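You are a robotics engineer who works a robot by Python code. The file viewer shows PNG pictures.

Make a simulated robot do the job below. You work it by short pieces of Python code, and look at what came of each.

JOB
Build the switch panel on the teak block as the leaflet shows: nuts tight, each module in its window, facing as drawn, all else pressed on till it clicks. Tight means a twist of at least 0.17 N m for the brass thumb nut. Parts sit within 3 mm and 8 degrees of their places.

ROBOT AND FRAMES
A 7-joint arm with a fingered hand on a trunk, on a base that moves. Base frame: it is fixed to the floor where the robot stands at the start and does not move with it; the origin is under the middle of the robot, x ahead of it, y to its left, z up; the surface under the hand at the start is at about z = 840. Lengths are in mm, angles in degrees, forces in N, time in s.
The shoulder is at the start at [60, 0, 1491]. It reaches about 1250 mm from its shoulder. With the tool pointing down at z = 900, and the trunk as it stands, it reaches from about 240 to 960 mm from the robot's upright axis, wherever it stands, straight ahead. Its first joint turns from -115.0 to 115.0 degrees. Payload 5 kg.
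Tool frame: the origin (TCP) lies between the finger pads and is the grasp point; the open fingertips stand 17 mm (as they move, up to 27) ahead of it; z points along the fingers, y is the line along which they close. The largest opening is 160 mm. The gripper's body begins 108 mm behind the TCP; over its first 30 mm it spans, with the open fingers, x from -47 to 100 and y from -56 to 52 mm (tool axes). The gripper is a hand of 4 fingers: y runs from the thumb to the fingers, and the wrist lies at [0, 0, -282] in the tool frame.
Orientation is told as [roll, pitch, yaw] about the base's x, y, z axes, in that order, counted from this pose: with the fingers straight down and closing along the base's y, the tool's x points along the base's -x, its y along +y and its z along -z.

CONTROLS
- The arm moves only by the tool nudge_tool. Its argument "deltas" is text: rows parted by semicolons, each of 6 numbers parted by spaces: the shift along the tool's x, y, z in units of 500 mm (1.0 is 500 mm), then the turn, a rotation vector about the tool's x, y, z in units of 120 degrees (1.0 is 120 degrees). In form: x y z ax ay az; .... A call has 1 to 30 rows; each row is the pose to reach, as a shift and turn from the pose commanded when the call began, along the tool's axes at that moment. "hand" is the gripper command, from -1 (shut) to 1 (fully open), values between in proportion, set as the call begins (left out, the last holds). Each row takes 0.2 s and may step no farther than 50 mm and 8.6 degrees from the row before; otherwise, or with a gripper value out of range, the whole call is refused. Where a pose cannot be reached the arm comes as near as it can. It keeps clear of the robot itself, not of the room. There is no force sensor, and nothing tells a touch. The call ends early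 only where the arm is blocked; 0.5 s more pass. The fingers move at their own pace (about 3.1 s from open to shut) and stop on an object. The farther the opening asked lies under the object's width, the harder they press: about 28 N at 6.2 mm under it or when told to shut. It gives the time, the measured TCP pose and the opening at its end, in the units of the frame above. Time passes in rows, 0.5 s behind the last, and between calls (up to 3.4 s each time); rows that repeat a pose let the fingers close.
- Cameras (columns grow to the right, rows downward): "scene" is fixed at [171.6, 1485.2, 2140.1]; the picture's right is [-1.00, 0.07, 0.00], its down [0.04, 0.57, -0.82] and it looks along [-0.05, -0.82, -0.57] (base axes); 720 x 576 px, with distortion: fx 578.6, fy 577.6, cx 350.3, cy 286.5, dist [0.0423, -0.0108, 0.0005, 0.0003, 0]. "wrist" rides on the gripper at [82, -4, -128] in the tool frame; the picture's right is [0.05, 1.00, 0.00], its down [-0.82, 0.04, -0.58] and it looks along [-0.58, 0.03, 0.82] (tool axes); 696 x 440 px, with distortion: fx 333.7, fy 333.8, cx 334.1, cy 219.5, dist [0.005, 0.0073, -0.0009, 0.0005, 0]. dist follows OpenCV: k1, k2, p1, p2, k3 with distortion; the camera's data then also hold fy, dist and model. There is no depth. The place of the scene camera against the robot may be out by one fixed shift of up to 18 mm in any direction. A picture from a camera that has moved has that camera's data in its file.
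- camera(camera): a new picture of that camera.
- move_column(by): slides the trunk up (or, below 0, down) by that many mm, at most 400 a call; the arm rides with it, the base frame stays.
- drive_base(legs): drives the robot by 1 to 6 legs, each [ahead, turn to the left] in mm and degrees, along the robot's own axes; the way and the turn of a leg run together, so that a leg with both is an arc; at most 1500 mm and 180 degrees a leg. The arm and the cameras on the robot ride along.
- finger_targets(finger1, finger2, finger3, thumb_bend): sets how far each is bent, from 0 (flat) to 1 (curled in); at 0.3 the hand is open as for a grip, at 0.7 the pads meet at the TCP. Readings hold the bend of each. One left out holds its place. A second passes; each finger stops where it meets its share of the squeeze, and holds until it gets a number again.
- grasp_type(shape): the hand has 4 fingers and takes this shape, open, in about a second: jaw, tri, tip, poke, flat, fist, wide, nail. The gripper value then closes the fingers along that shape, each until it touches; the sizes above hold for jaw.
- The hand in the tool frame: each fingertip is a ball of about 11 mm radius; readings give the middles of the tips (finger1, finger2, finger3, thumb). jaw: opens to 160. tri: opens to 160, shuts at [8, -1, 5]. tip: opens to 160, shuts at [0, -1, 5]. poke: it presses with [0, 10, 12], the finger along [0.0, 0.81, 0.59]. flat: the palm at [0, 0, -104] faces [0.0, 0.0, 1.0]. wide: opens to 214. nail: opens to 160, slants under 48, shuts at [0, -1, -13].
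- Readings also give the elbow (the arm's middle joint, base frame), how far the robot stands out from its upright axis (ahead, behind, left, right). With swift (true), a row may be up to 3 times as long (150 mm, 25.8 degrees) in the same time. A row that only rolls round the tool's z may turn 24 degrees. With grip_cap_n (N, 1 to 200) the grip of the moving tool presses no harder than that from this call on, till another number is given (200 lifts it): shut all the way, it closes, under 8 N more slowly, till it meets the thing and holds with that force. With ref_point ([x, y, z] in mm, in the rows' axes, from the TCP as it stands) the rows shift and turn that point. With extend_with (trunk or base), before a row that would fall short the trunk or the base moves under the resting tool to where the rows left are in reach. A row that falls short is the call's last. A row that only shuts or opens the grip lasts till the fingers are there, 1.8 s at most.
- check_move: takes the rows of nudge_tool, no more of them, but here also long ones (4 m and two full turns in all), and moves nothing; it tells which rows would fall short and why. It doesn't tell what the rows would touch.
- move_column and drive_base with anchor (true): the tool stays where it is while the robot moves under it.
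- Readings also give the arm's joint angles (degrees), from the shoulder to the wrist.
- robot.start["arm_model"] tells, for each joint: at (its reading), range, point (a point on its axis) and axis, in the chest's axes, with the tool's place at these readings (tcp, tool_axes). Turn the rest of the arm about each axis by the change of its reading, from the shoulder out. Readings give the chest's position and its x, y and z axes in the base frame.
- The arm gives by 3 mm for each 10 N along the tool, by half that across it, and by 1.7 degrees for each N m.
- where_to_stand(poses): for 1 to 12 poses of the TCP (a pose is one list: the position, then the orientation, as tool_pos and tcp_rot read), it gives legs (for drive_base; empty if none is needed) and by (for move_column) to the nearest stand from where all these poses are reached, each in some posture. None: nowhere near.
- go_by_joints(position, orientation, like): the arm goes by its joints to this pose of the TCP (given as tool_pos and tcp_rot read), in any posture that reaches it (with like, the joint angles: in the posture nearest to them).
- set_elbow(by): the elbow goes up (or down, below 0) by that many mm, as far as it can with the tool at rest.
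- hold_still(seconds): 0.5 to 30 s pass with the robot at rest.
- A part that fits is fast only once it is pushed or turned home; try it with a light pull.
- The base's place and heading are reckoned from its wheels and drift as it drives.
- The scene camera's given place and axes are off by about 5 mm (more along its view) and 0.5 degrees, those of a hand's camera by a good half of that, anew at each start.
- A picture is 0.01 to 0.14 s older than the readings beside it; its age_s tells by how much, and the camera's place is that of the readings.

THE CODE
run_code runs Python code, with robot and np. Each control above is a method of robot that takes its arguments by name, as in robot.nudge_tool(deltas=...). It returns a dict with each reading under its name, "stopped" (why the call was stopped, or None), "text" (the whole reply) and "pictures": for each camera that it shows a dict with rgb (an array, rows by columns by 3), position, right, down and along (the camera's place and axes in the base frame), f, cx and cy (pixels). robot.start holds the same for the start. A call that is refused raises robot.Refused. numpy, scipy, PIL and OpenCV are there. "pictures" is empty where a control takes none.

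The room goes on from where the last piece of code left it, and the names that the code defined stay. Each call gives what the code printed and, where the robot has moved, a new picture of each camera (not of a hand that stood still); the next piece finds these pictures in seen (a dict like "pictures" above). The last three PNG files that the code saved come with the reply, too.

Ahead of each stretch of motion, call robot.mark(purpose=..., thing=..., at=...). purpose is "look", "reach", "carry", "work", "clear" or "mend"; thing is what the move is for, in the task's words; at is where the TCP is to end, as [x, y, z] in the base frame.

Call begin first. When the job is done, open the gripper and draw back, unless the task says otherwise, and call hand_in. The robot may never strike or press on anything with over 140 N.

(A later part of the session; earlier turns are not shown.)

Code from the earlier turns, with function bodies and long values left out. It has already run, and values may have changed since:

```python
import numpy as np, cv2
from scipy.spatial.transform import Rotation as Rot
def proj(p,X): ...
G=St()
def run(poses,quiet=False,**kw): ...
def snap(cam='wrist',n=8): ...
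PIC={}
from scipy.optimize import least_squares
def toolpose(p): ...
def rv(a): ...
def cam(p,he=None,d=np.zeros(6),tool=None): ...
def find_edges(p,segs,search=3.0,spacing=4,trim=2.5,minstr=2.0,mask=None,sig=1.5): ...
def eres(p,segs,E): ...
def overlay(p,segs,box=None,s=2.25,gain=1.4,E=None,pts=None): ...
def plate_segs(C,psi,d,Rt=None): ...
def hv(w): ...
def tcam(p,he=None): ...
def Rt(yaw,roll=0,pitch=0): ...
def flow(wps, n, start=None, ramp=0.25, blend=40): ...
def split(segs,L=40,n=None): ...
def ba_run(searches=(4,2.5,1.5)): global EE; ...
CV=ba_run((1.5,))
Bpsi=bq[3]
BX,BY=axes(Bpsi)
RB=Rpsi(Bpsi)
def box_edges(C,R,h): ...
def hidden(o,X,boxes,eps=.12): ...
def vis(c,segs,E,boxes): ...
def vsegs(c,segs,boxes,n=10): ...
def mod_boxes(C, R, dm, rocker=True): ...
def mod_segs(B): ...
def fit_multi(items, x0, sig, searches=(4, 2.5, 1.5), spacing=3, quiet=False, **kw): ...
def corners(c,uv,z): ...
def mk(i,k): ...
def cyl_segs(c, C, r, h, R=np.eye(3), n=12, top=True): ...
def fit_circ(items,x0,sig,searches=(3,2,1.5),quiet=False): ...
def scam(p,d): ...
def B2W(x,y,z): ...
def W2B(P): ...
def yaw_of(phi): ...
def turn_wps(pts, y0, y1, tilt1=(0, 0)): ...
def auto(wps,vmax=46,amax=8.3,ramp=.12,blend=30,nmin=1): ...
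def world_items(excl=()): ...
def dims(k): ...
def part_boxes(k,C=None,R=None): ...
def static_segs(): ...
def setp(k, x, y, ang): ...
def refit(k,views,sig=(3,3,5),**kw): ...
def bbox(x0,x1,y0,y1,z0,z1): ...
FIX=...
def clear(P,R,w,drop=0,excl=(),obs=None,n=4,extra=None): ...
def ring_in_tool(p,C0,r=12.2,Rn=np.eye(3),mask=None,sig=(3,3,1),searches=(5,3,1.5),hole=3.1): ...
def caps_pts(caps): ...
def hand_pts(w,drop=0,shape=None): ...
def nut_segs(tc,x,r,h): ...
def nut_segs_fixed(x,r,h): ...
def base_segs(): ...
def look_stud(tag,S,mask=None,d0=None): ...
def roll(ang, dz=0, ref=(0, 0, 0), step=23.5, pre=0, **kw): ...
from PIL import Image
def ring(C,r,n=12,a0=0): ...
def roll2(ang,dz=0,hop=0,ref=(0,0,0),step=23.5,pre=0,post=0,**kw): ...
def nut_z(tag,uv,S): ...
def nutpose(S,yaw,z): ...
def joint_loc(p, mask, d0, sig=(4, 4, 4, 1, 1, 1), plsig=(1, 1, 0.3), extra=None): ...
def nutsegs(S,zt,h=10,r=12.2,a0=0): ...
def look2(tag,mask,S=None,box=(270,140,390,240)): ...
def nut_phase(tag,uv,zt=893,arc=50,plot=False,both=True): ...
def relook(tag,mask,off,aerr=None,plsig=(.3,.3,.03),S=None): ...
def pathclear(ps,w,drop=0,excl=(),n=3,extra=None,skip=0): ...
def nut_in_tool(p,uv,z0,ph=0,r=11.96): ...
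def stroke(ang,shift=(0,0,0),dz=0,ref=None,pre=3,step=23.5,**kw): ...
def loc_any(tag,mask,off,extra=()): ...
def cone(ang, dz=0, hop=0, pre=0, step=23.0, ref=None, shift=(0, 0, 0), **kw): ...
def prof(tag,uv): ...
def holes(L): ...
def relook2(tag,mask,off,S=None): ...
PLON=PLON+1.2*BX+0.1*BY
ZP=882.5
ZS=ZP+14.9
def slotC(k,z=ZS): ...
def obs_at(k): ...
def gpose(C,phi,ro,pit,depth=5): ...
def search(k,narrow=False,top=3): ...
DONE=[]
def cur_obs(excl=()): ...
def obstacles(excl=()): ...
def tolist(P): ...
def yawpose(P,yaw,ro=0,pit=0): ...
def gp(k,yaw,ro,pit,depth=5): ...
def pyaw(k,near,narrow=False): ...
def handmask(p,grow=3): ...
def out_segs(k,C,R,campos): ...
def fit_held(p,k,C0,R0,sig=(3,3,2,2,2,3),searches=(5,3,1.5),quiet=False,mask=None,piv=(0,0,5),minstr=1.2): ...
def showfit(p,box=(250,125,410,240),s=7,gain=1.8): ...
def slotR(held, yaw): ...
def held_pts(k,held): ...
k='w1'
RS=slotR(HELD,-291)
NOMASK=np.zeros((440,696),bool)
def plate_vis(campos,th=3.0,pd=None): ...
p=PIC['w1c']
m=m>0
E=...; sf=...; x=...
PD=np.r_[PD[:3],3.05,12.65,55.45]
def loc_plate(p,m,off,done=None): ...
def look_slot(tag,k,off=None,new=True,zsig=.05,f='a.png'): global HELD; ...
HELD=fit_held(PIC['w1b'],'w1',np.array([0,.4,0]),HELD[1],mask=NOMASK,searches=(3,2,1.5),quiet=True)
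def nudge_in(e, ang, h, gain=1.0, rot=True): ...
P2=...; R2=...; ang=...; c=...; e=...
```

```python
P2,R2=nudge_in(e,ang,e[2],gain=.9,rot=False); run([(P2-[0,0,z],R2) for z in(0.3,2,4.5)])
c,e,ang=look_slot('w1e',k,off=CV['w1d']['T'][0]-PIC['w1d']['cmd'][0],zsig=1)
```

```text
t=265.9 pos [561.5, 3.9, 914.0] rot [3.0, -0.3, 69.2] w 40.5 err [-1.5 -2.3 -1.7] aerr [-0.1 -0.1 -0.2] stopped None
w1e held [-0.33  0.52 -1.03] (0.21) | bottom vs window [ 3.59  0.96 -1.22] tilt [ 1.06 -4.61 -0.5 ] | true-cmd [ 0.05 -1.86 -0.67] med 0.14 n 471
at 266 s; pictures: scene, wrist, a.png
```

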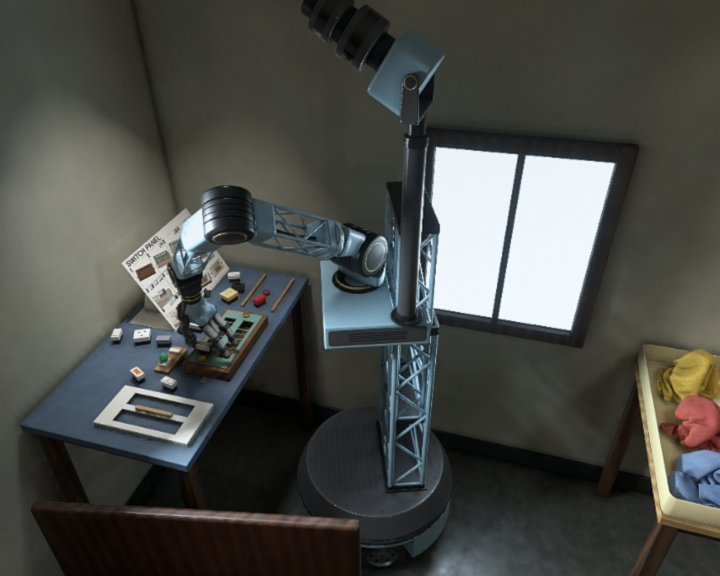

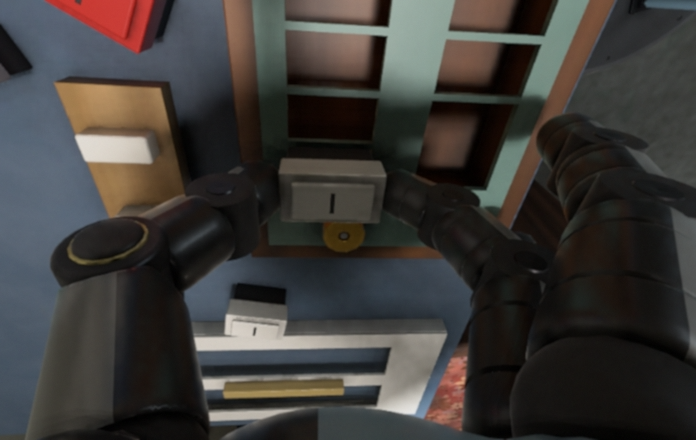

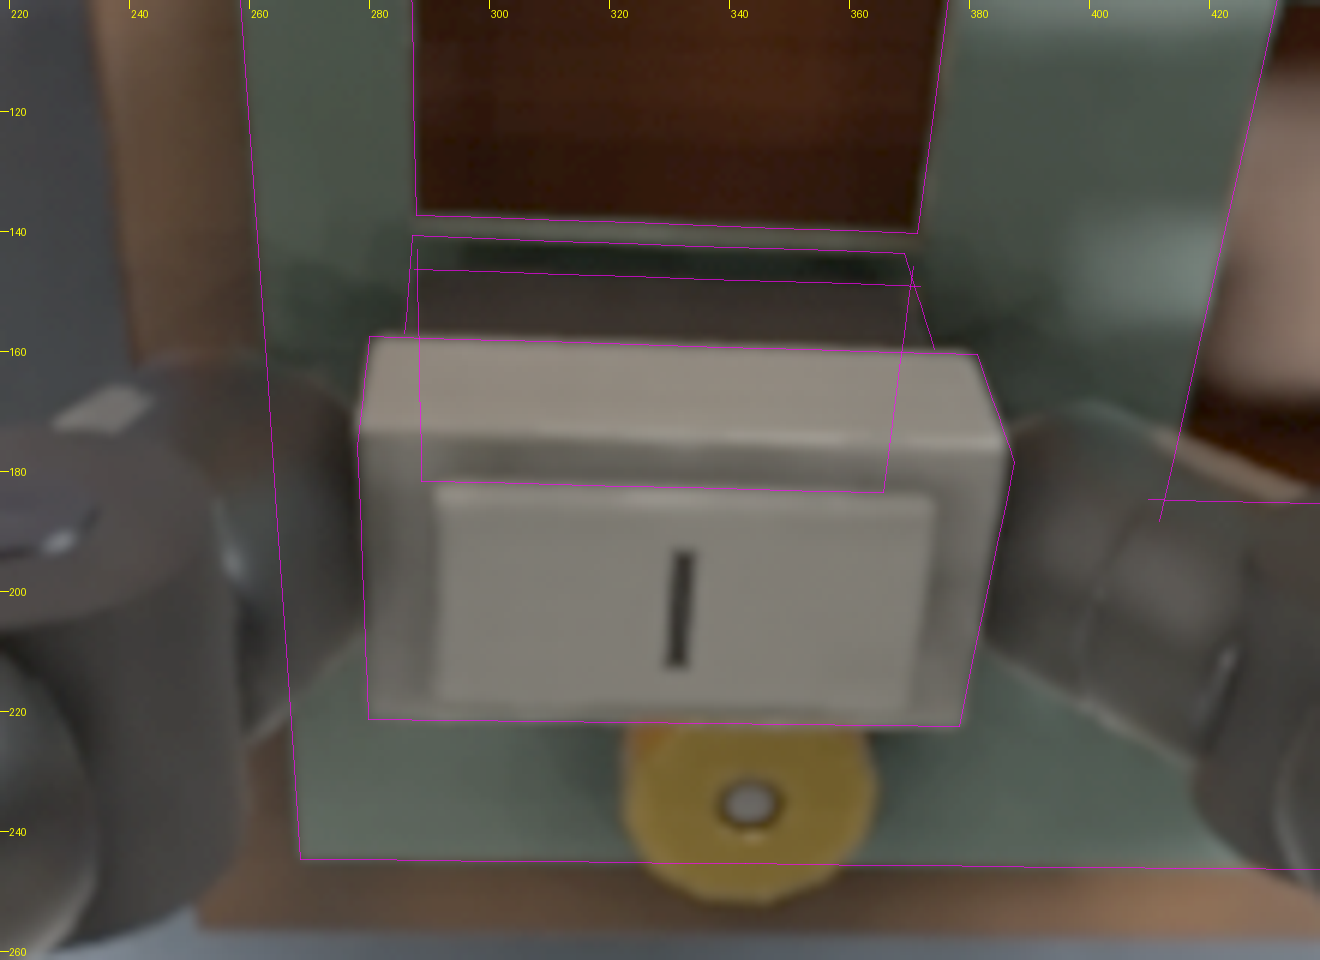

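```python
HELD=fit_held(PIC['w1b'],'w1',np.array([0,.4,0]),G.R.T@RS,mask=NOMASK,searches=(3,2,1.5),quiet=True)
P2=G.P-0.7*BX-0.3*BY
run([(P2-[0,0,z],G.R) for z in(2,5,8)])
def look_mod(tag,k,z0,off=None,f='a.png',new=True,done=None):
    # height of a module standing in its window
    if new: PIC[tag]=snap('wrist',16)
    p=PIC[tag]; m=handmask(p); off=G.off if off is None else off
    d0=np.r_[p['cmd'][0]-toolpose(p)[0]+off,0,0,0]; c0=cam(p,None,d0)
    pts=proj(c0,np.array([slotC(k,z)+RB@[a*dims(k)[0]/2,b*23,0] for a in(-1,1) for b in(-1,1) for z in(ZP,z0+5)]))
    m2=m.astype(np.uint8); cv2.fillConvexPoly(m2,cv2.convexHull(pts.astype(np.int32)),1); m2=cv2.dilate(m2,np.ones((5,5),np.uint8))>0
    c=CV[tag]=loc_plate(p,m2,off,done); others=sum([part_boxes(n,slotC(n),RB) for n in DONE if n!=k],[])
    def sf(x):
        S=out_segs(k,slotC(k,x[2])+x[0]*BX+x[1]*BY,rv(RB@x[3:])@RB,c['position']); return [S[i] for i in(0,1,3,4,6,7)]
    best=None
    for zz in(z0-4,z0-2,z0,z0+2,z0+4):
        x=fit_multi([(c,handmask(p,-2),lambda x:(sf(x),others))],[0,0,zz,0,0,0],(.5,.4,5,.7,.7,.7),searches=(3,2,1.5),spacing=2,quiet=True,minstr=1.2)
        r=np.abs(eres(c,sf(x),G.E[0])); sc=(r<.5).sum()
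        if best is None or sc>best[0]: best=(sc,x,G.E[0])
    x=best[1]; print(tag,k,'offset',x[:2],'above seat %.2f'%(x[2]-ZS),'tilt',x[3:],'inl',best[0],'/',len(best[2]),'| true',c['T'][0],'true-cmd',c['T'][0]-p['cmd'][0],'med %.2f'%c['med'])
    u=proj(c,slotC(k,ZP+8)); overlay(c,c['S']+sf(x),(u[0]-110,u[1]-75,u[0]+110,u[1]+85),6,1.8,E=best[2]).save(f)
    return x
x=look_mod('w1f',k,907,off=[0,-1.8,-.7])
```

```text
t=266.8 pos [564.4, 5.3, 907.6] rot [3.0, -0.4, 69.2] w 40.6 err [ 1.5 -1.7 -0.1] aerr [-0.  -0.1 -0.2] stopped None
w1f w1 offset [0.36 0.29] above seat 12.64 tilt [ 0.23 -0.55 -0.07] inl 100 / 121 | true [563.59   5.43 908.46] true-cmd [ 0.66 -1.54  0.79] med 0.14
at 267 s; pictures: scene, wrist, a.png
```

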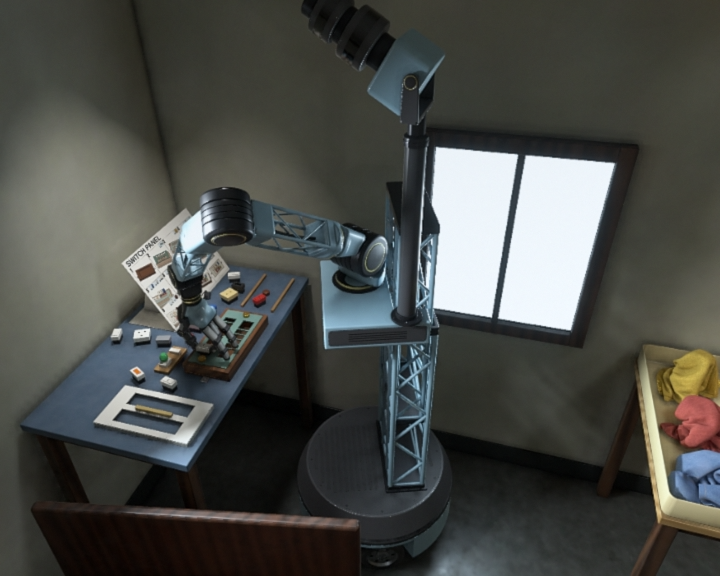

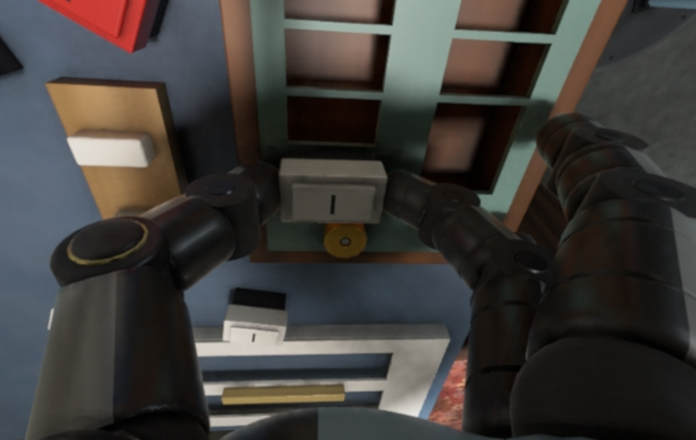

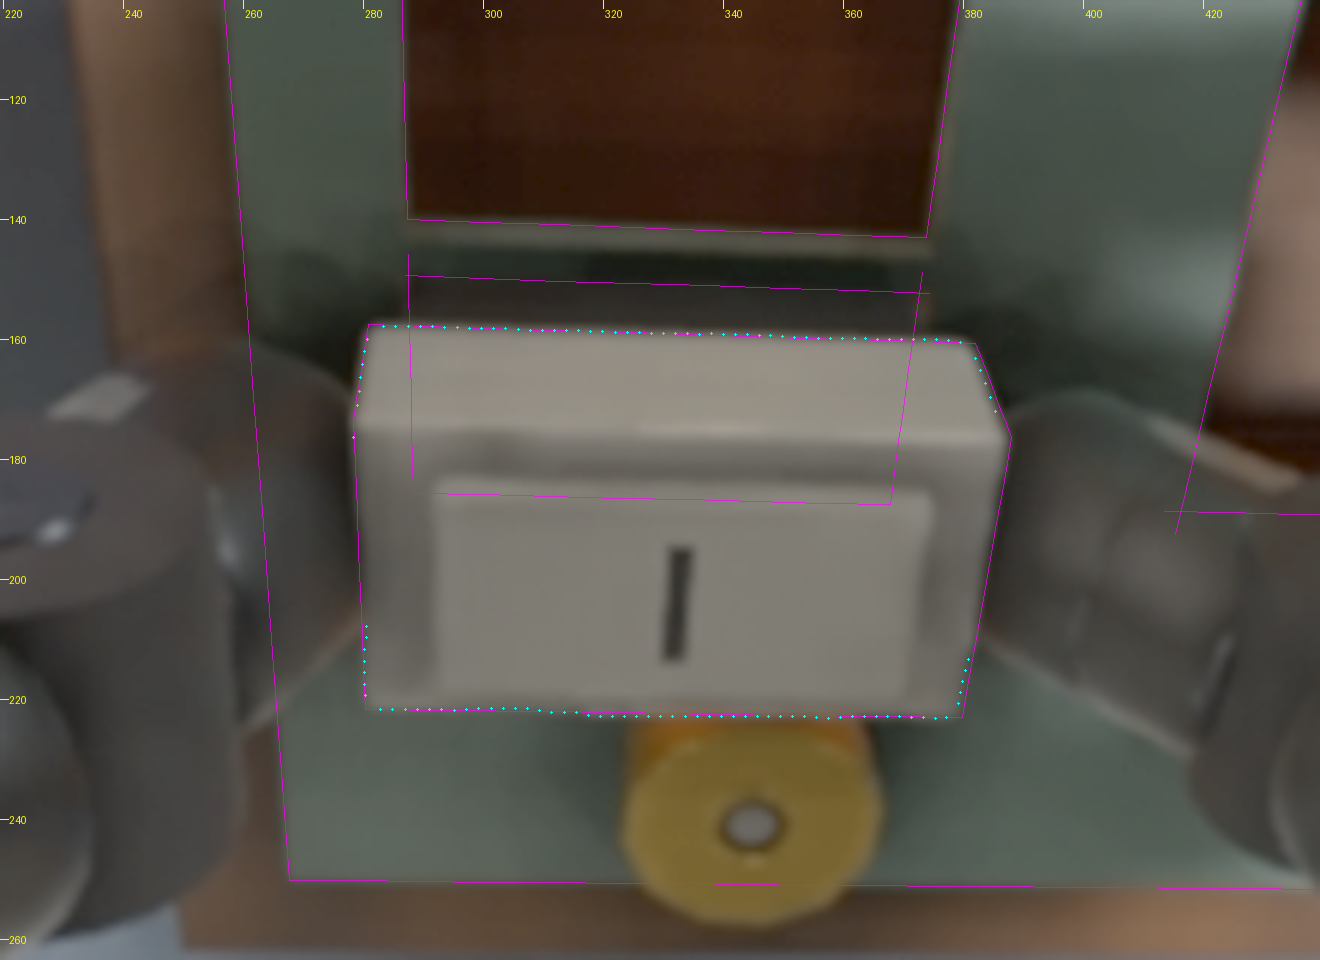

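```python
Rp=Rt(-291,0,0); Pp=slotC(k,ZS+12.6+3.4+23)-Rp@[0.3,-0.5,0]-np.array([0.5,-0.8,-1.6])
robot.mark(purpose='work',thing='white switch',at=tolist(slotC(k,ZS+18)))
ps=[(G.P+[0,0,1],G.R),(G.P+[0,0,3],G.R)]+flow([(Pp,Rp)],3,start=(G.P+[0,0,3],G.R),ramp=.5)
run(ps,hand=hv(54))
x=look_mod('w1g',k,906,off=[.5,-.8,-1.6])
```

```text
t=268.2 pos [561.9, 5.6, 936.6] rot [-0.2, -0.2, 68.8] w 54.1 err [ 0.1 -1.3 -1.4] aerr [ 0.1 -0.3 -0.2] stopped None
w1g w1 offset [-2.39  1.12] above seat 4.35 tilt [1.23 1.35 1.58] inl 93 / 108 | true [562.29   5.66 937.22] true-cmd [ 0.48 -1.24 -0.78] med 0.14
at 268 s; pictures: scene, wrist, a.png
```

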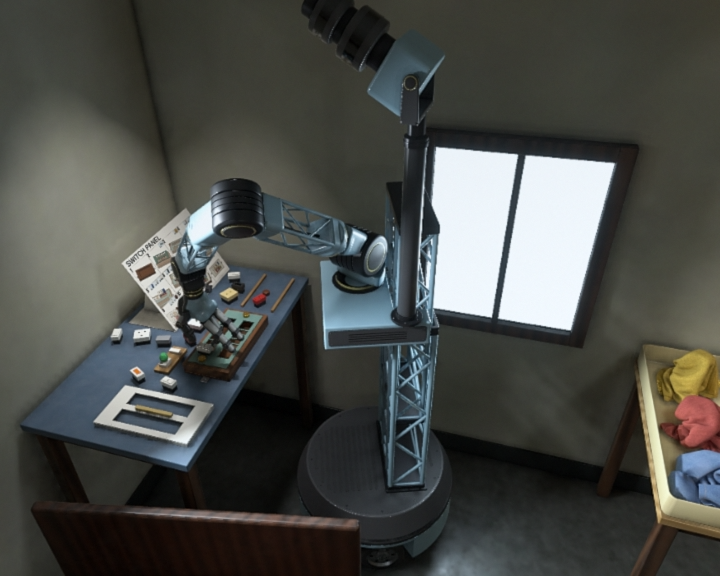

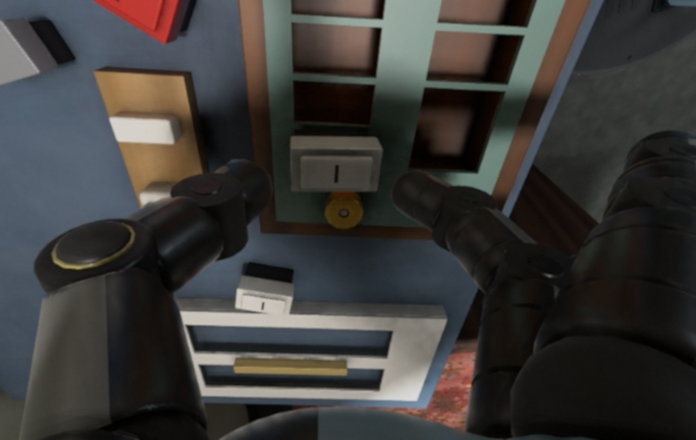

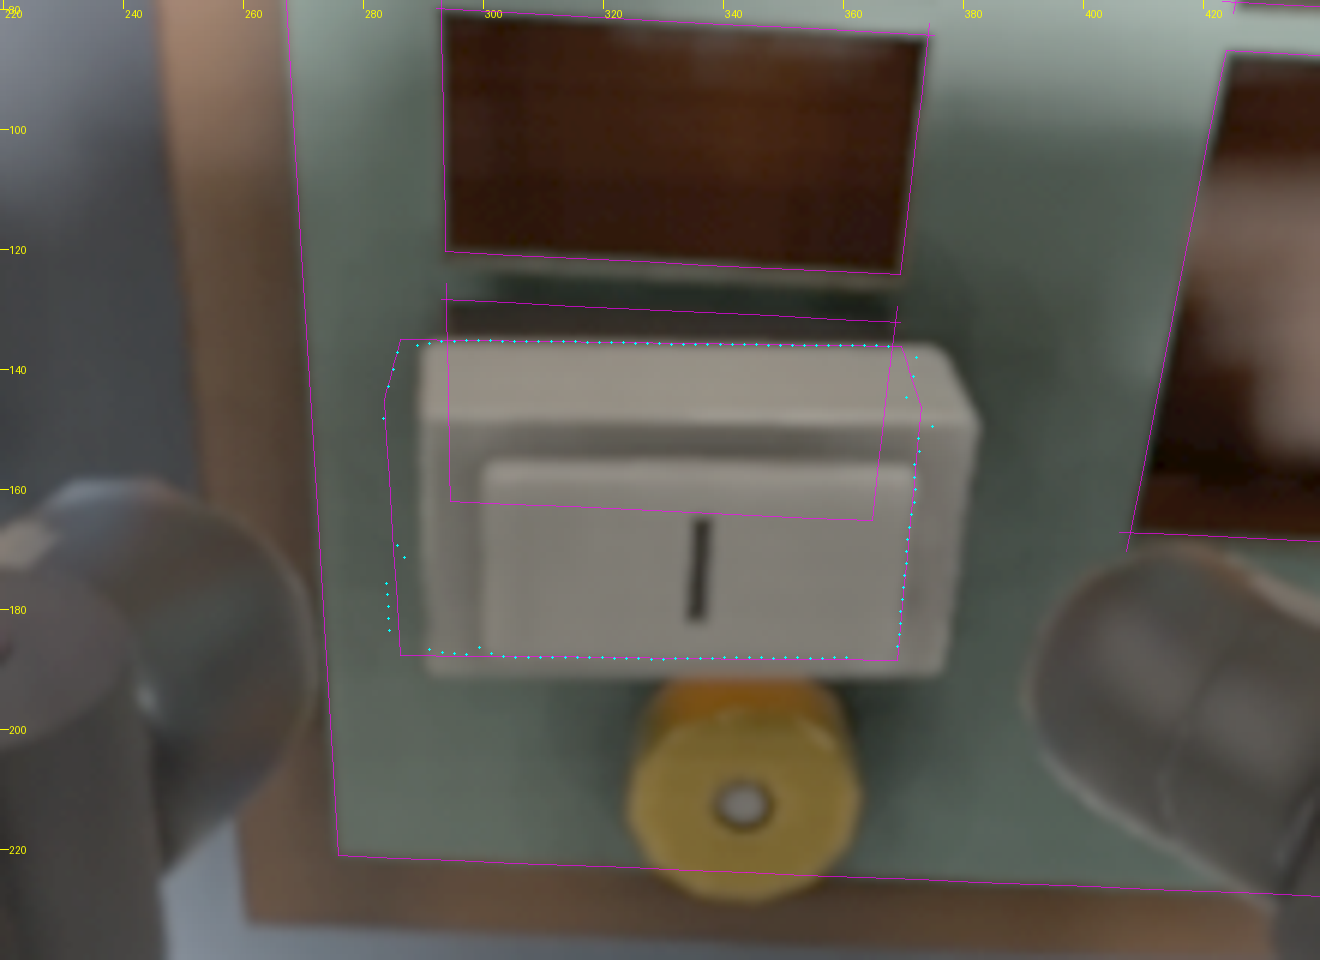

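```python
def fit_stand(tag,k,inits,sig=(2,2,4,4,4,3)):
    c=CV[tag]; p=PIC[tag]; others=sum([part_boxes(n,slotC(n),RB) for n in DONE if n!=k],[])
    def sf(x):
        S=out_segs(k,slotC(k,x[2])+x[0]*BX+x[1]*BY,rv(RB@x[3:])@RB,c['position']); return [S[i] for i in(0,1,3,4,6,7)]
    best=None
    for x0 in inits:
        x=fit_multi([(c,handmask(p,-2),lambda x:(sf(x),others))],x0,sig,searches=(4,2.5,1.5),spacing=2,quiet=True,minstr=1.2)
        r=np.abs(eres(c,sf(x),G.E[0])); sc=(G.E[0][r<.5,6]).sum()
        if best is None or sc>best[0]: best=(sc,x,G.E[0],G.sd)
    x=best[1]; print(tag,k,'offset',x[:2],'above seat %.2f'%(x[2]-ZS),'tilt',x[3:],'sd',best[3])
    u=proj(c,slotC(k,ZP+8)); overlay(c,c['S']+sf(x),(u[0]-75,u[1]-50,u[0]+75,u[1]+70),9,2.2,E=best[2]).save('a.png'); return x
x=fit_stand('w1g','w1',[[0,y,ZS+z,rx,0,1.5] for y in(-1,-2.5) for z in(9,12,15) for rx in(0,3)])
```

```text
w1g w1 offset [ 0.02 -2.55] above seat 12.37 tilt [ 4.71 -2.9   0.15] sd [0.29 0.04 0.22 0.53 1.51 0.25]
at 268 s; pictures: a.png
```

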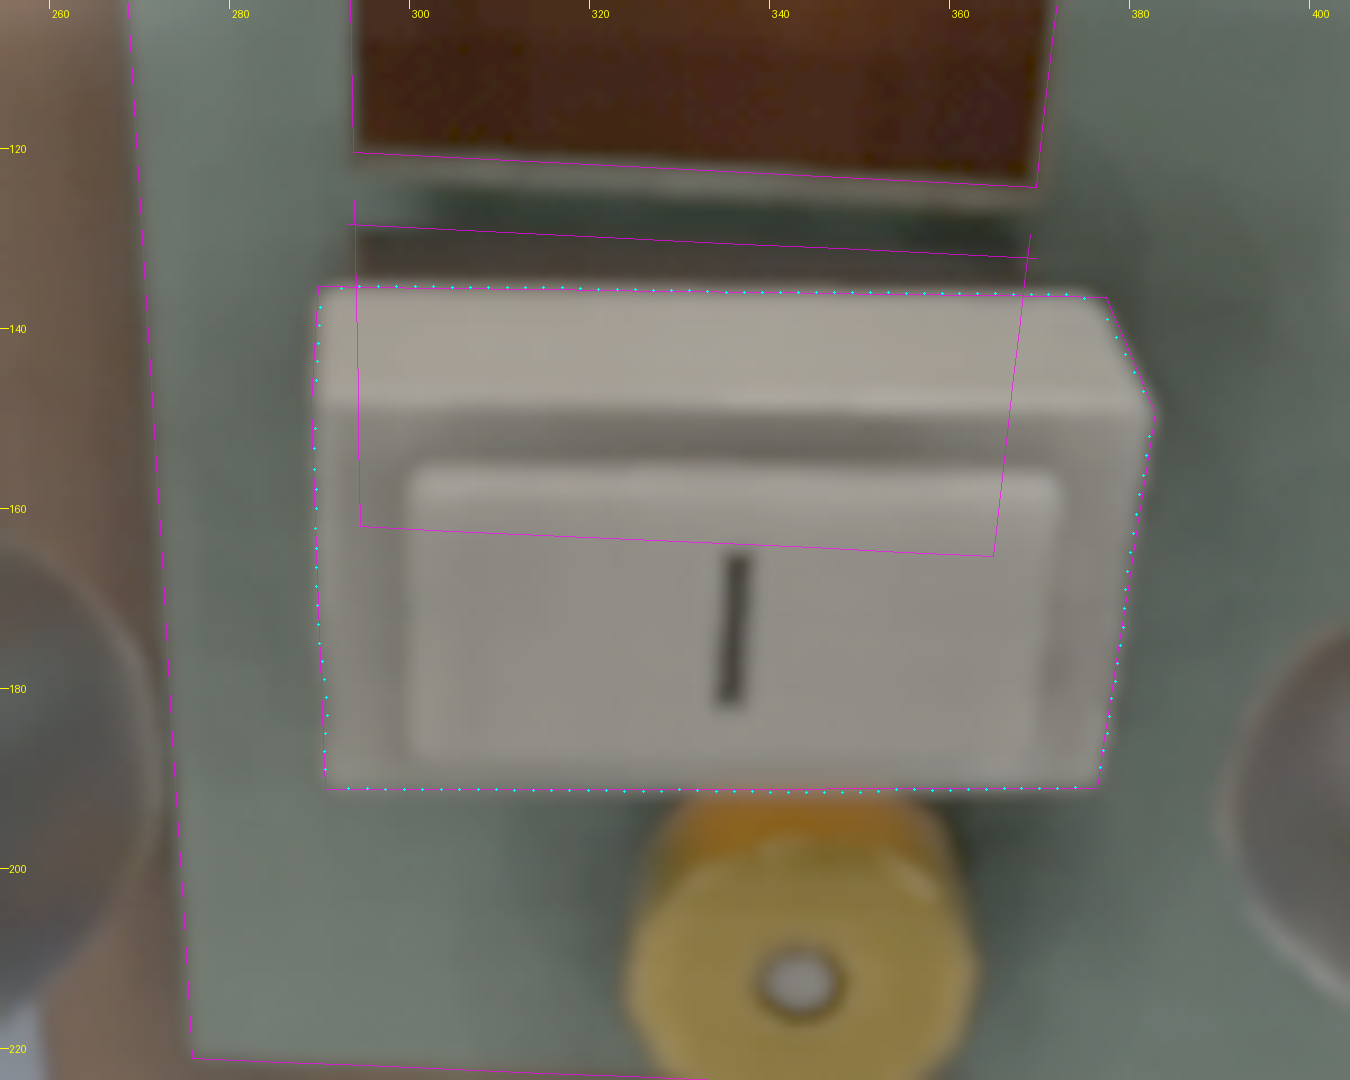

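```python
def at_true(z,off): return np.r_[G.P[:2],z-off]
ps=[(G.P,G.R)]*3+[(at_true(z,-.9),G.R) for z in(935,931.5,928,924,920,917)]
r=run(ps,hand=hv(6)); print(r['fingertips'])
PIC['w1h']=snap('wrist',16); p=PIC['w1h']
def loc_slot(tag,k,off,z0=ZS):
    p=PIC[tag]; m=handmask(p); d0=np.r_[p['cmd'][0]-toolpose(p)[0]+off,0,0,0]; c0=cam(p,None,d0)
    pts=proj(c0,np.array([slotC(k,z)+RB@[a*dims(k)[0]/2,b*23,0] for a in(-1,1) for b in(-1,1) for z in(ZP,z0+5)]))
    m2=m.astype(np.uint8); cv2.fillConvexPoly(m2,cv2.convexHull(pts.astype(np.int32)),1); m2=cv2.dilate(m2,np.ones((5,5),np.uint8))>0
    c=CV[tag]=loc_plate(p,m2,off); print(tag,'true',c['T'][0],'true-cmd',c['T'][0]-p['cmd'][0],'med %.2f'%c['med']); return c
c=loc_slot('w1h',k,np.array(r['tool_pos'])-G.P)
x=fit_stand('w1h','w1',[[0,0,ZS+z,0,0,0] for z in(0,2,4,7,10)],sig=(.6,1,4,2,1,1))
```

```text
t=271.7 pos [563.1, 6.6, 919.5] rot [-0.2, -0.2, 68.8] w 7.3 err [ 1.3 -0.3  1.6] aerr [ 0.1 -0.3 -0.2] stopped None
[[30.1, 125.0, -14.8], [0.3, 13.0, 5.3], [-29.3, 124.0, -15.6], [0.0, -15.8, 3.7]]
w1h true [562.84   5.8  920.32] true-cmd [ 1.04 -1.11  2.42] med 0.15
w1h w1 offset [ 0.46 -0.03] above seat 1.90 tilt [ 2.09 -1.11 -0.41] sd [0.23 0.06 0.33 0.84 0.89 0.36]
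at 272 s; pictures: scene, wrist, a.png
```

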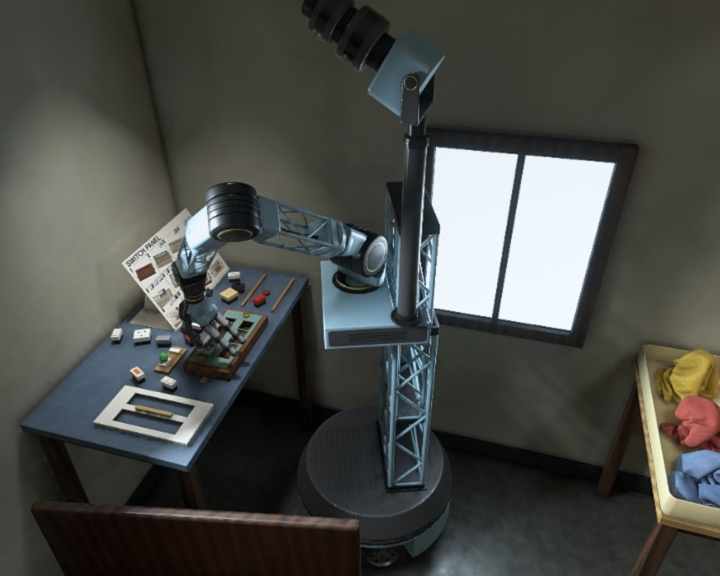

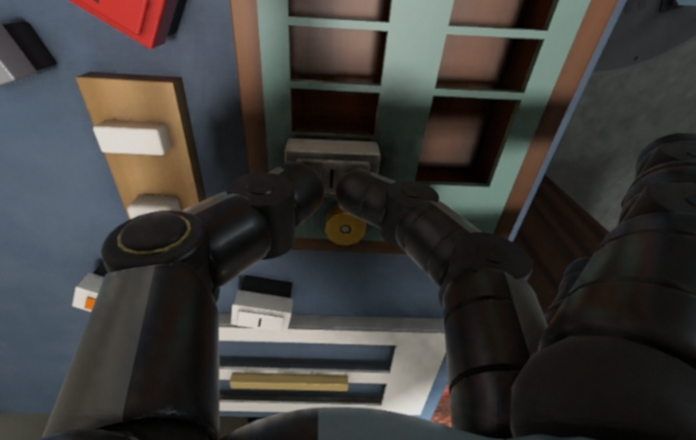

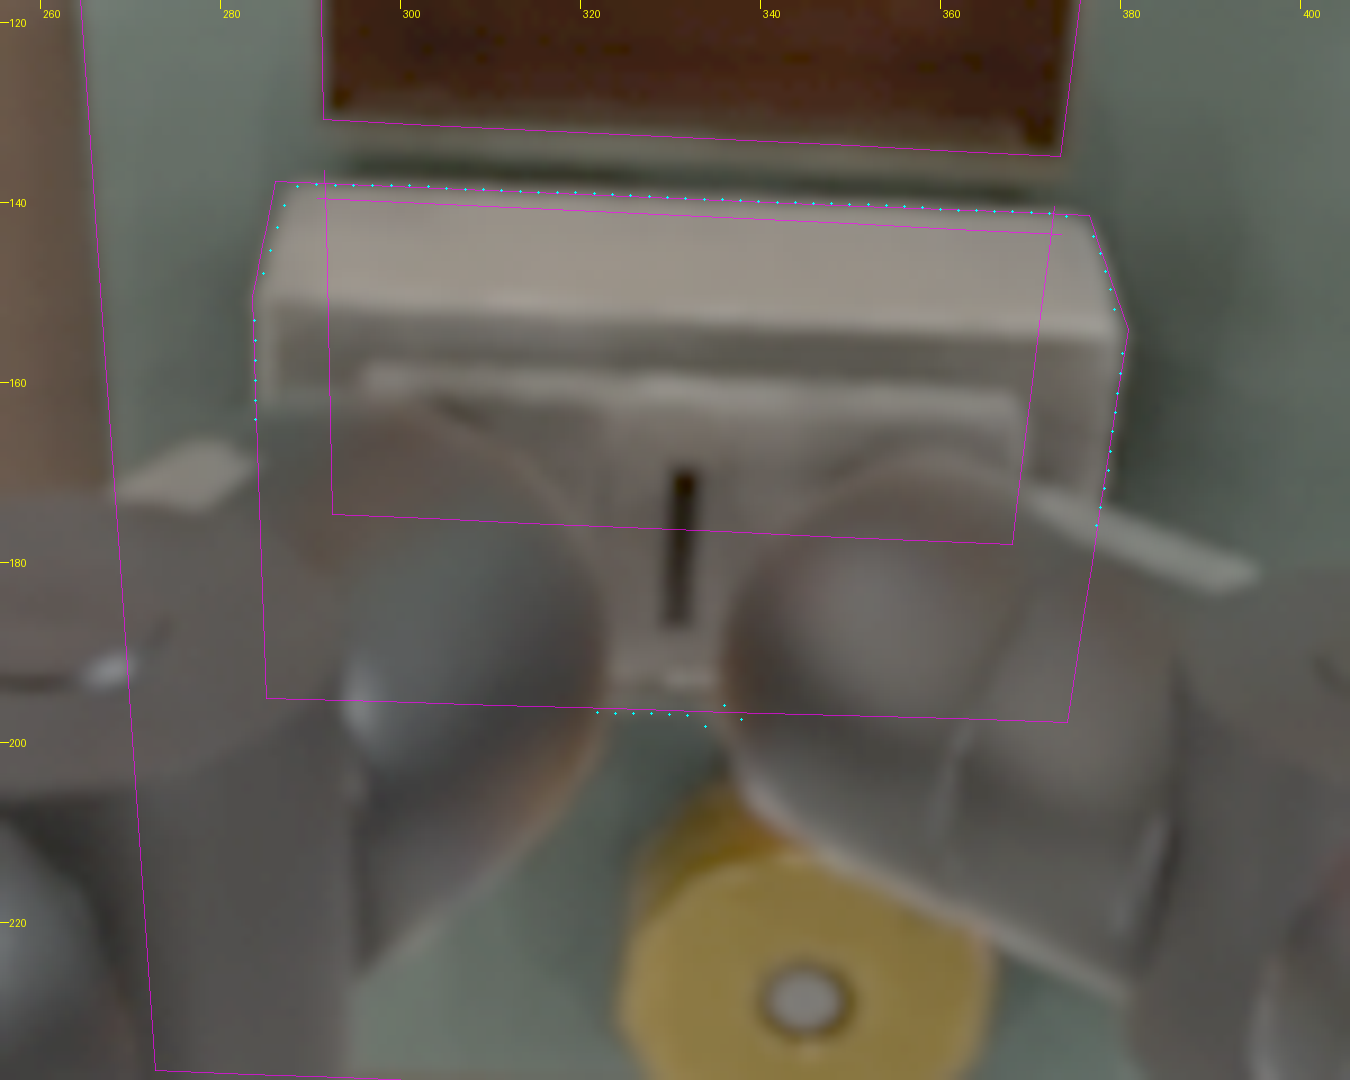

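```python
r=run([(G.P-[0,0,z],G.R) for z in(3,6)]); print(r['fingertips'])
PIC['w1i']=snap('wrist',16)
c=loc_slot('w1i',k,np.array(r['tool_pos'])-G.P)
x=fit_stand('w1i','w1',[[0,0,ZS+z,0,0,0] for z in(0,2)],sig=(.6,1,4,2,1,1))
```

```text
t=272.6 pos [562.9, 6.6, 919.0] rot [-0.3, -0.3, 68.8] w 6.9 err [ 1.1 -0.3  7.1] aerr [ 0.2 -0.4 -0.2] stopped None
[[30.1, 125.0, -14.8], [-0.3, 11.1, 5.4], [-29.3, 124.0, -15.6], [0.2, -16.9, 5.4]]
w1i true [562.66   5.85 919.85] true-cmd [ 0.85 -1.06  7.95] med 0.14
w1i w1 offset [0.45 0.18] above seat 1.59 tilt [ 1.02 -1.04 -0.22] sd [0.22 0.06 0.31 0.94 0.89 0.4 ]
at 273 s; pictures: scene, wrist, a.png
```

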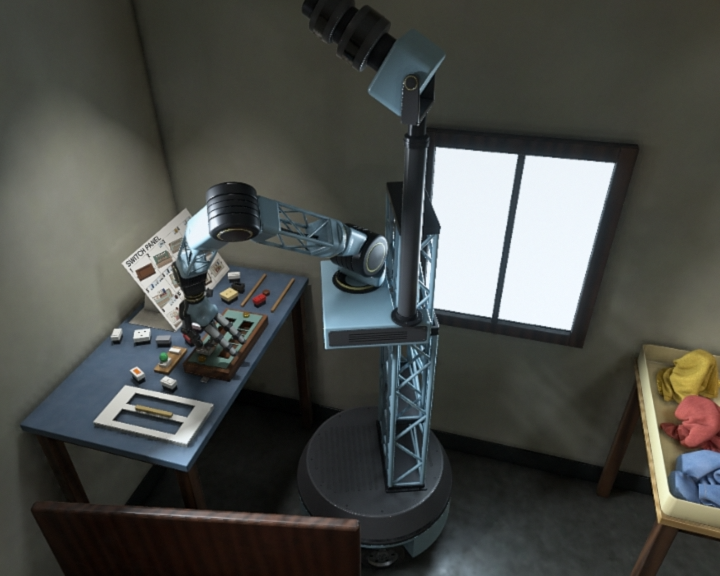

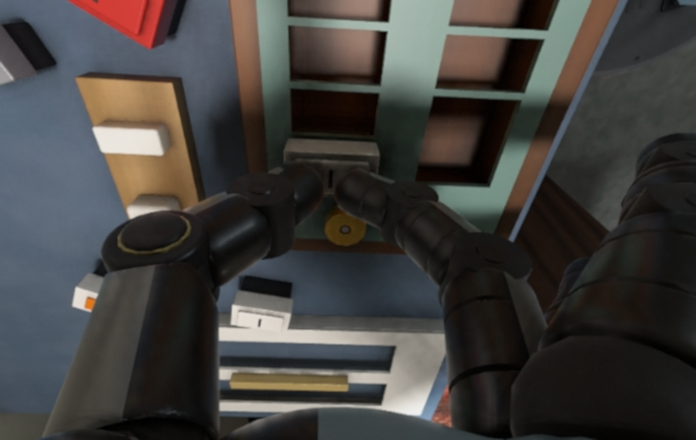

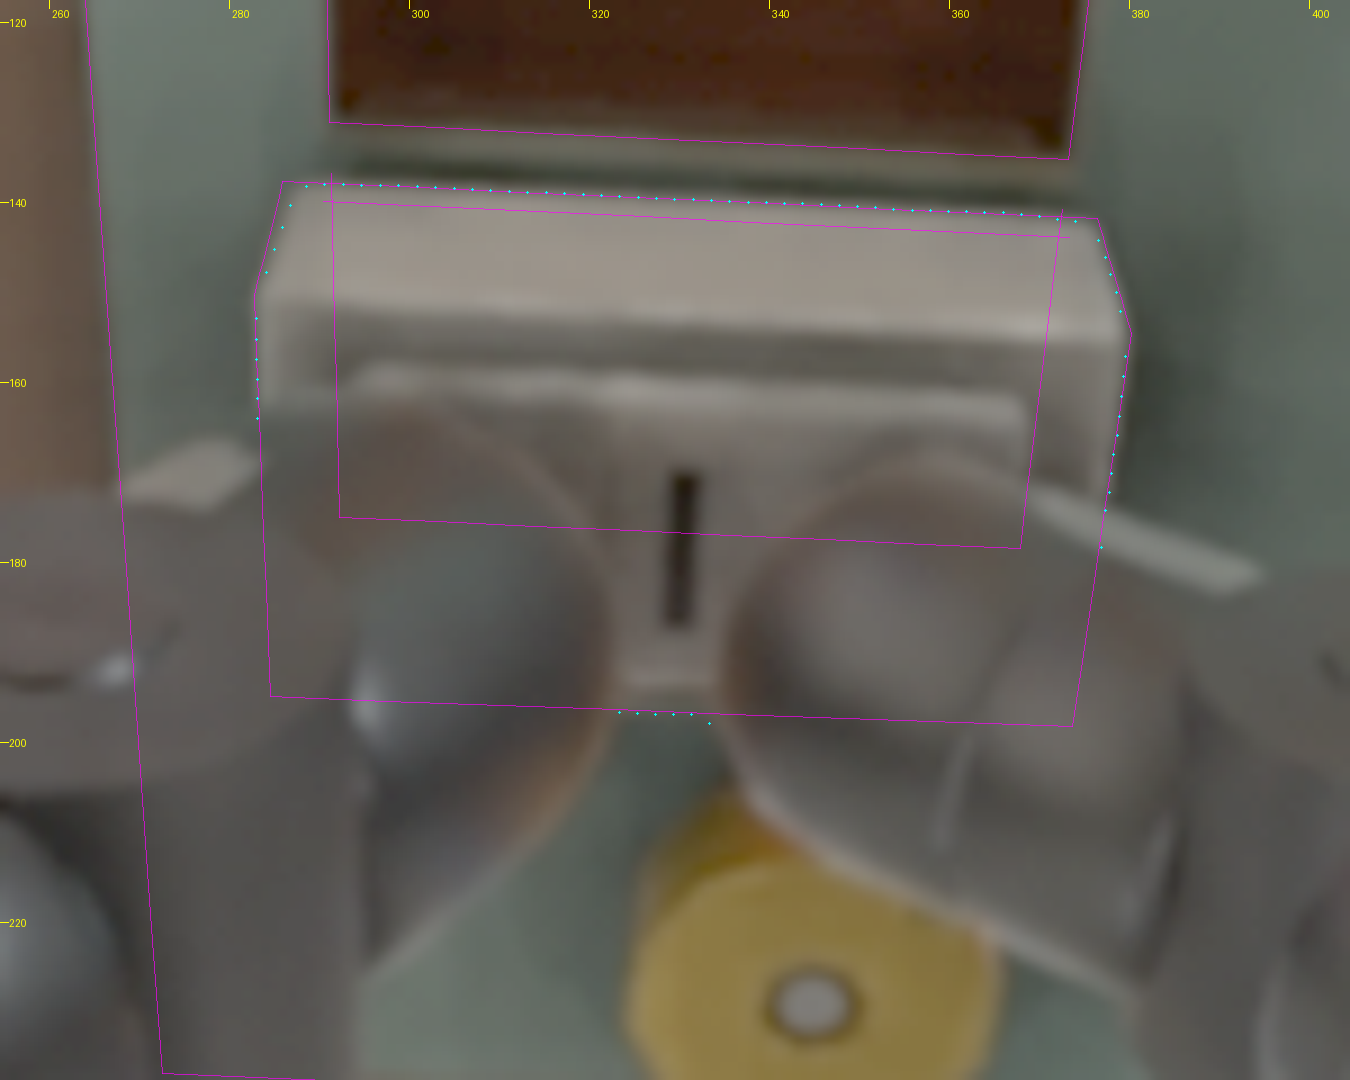

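```python
offp=np.array([0.8,-1.1,-0.9])
Pq=slotC(k,0)-Rp@[0.3,-0.3,0]-offp
def atz(z): return np.r_[Pq[:2],z-offp[2]]
run([(atz(z),Rp) for z in(918,923,924,924,924,916,908,903.2)],hand=hv(54))
PIC['w1j']=snap('wrist',16); c=loc_slot('w1j',k,offp); x=fit_stand('w1j','w1',[[0,0,ZS+z,0,0,0] for z in(0,2)],sig=(.6,1,4,2,1,1))
Image.open('a.png').save('b.png')
r=run([(atz(z),Rp) for z in(903.2,903.2,903.2,903.2,905.5,907.7)],hand=-1,grip_cap_n=12); print(r['fingertips'])
PIC['w1k']=snap('wrist',16); c=loc_slot('w1k',k,np.array(r['tool_pos'])-G.P); x=fit_stand('w1k','w1',[[0,0,ZS+z,0,0,0] for z in(0,2,4)],sig=(.6,1,4,2,1,1))
```

```text
t=274.5 pos [561.3, 7.6, 902.6] rot [-0.1, -0.1, 68.9] w 53.6 err [-0.4  0.5 -1.5] aerr [ 0.1 -0.1 -0.1] stopped None
w1j true [561.88   6.71 903.22] true-cmd [ 0.19 -0.43 -0.88] med 0.13
w1j w1 offset [0.12 0.24] above seat 0.90 tilt [-0.39 -0.76  0.03] sd [0.14 0.04 0.13 0.4  0.77 0.21]
t=277.0 pos [561.3, 7.3, 903.5] rot [-0.1, -0.2, 68.9] w 40.4 err [-0.4  0.2 -5.1] aerr [ 0.2 -0.2 -0.1] stopped None
[[30.0, 96.6, 3.5], [0.3, 29.8, 7.5], [-29.5, 96.6, 3.6], [0.6, -33.4, 4.2]]
w1k true [562.31   6.08 904.39] true-cmd [ 0.62 -1.06 -4.21] med 0.13
w1k w1 offset [ 0.34 -0.08] above seat 1.49 tilt [ 0.41 -0.95 -0.06] sd [0.15 0.07 0.16 0.5  0.84 0.28]
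at 277 s; pictures: scene, wrist, b.png, a.png
```

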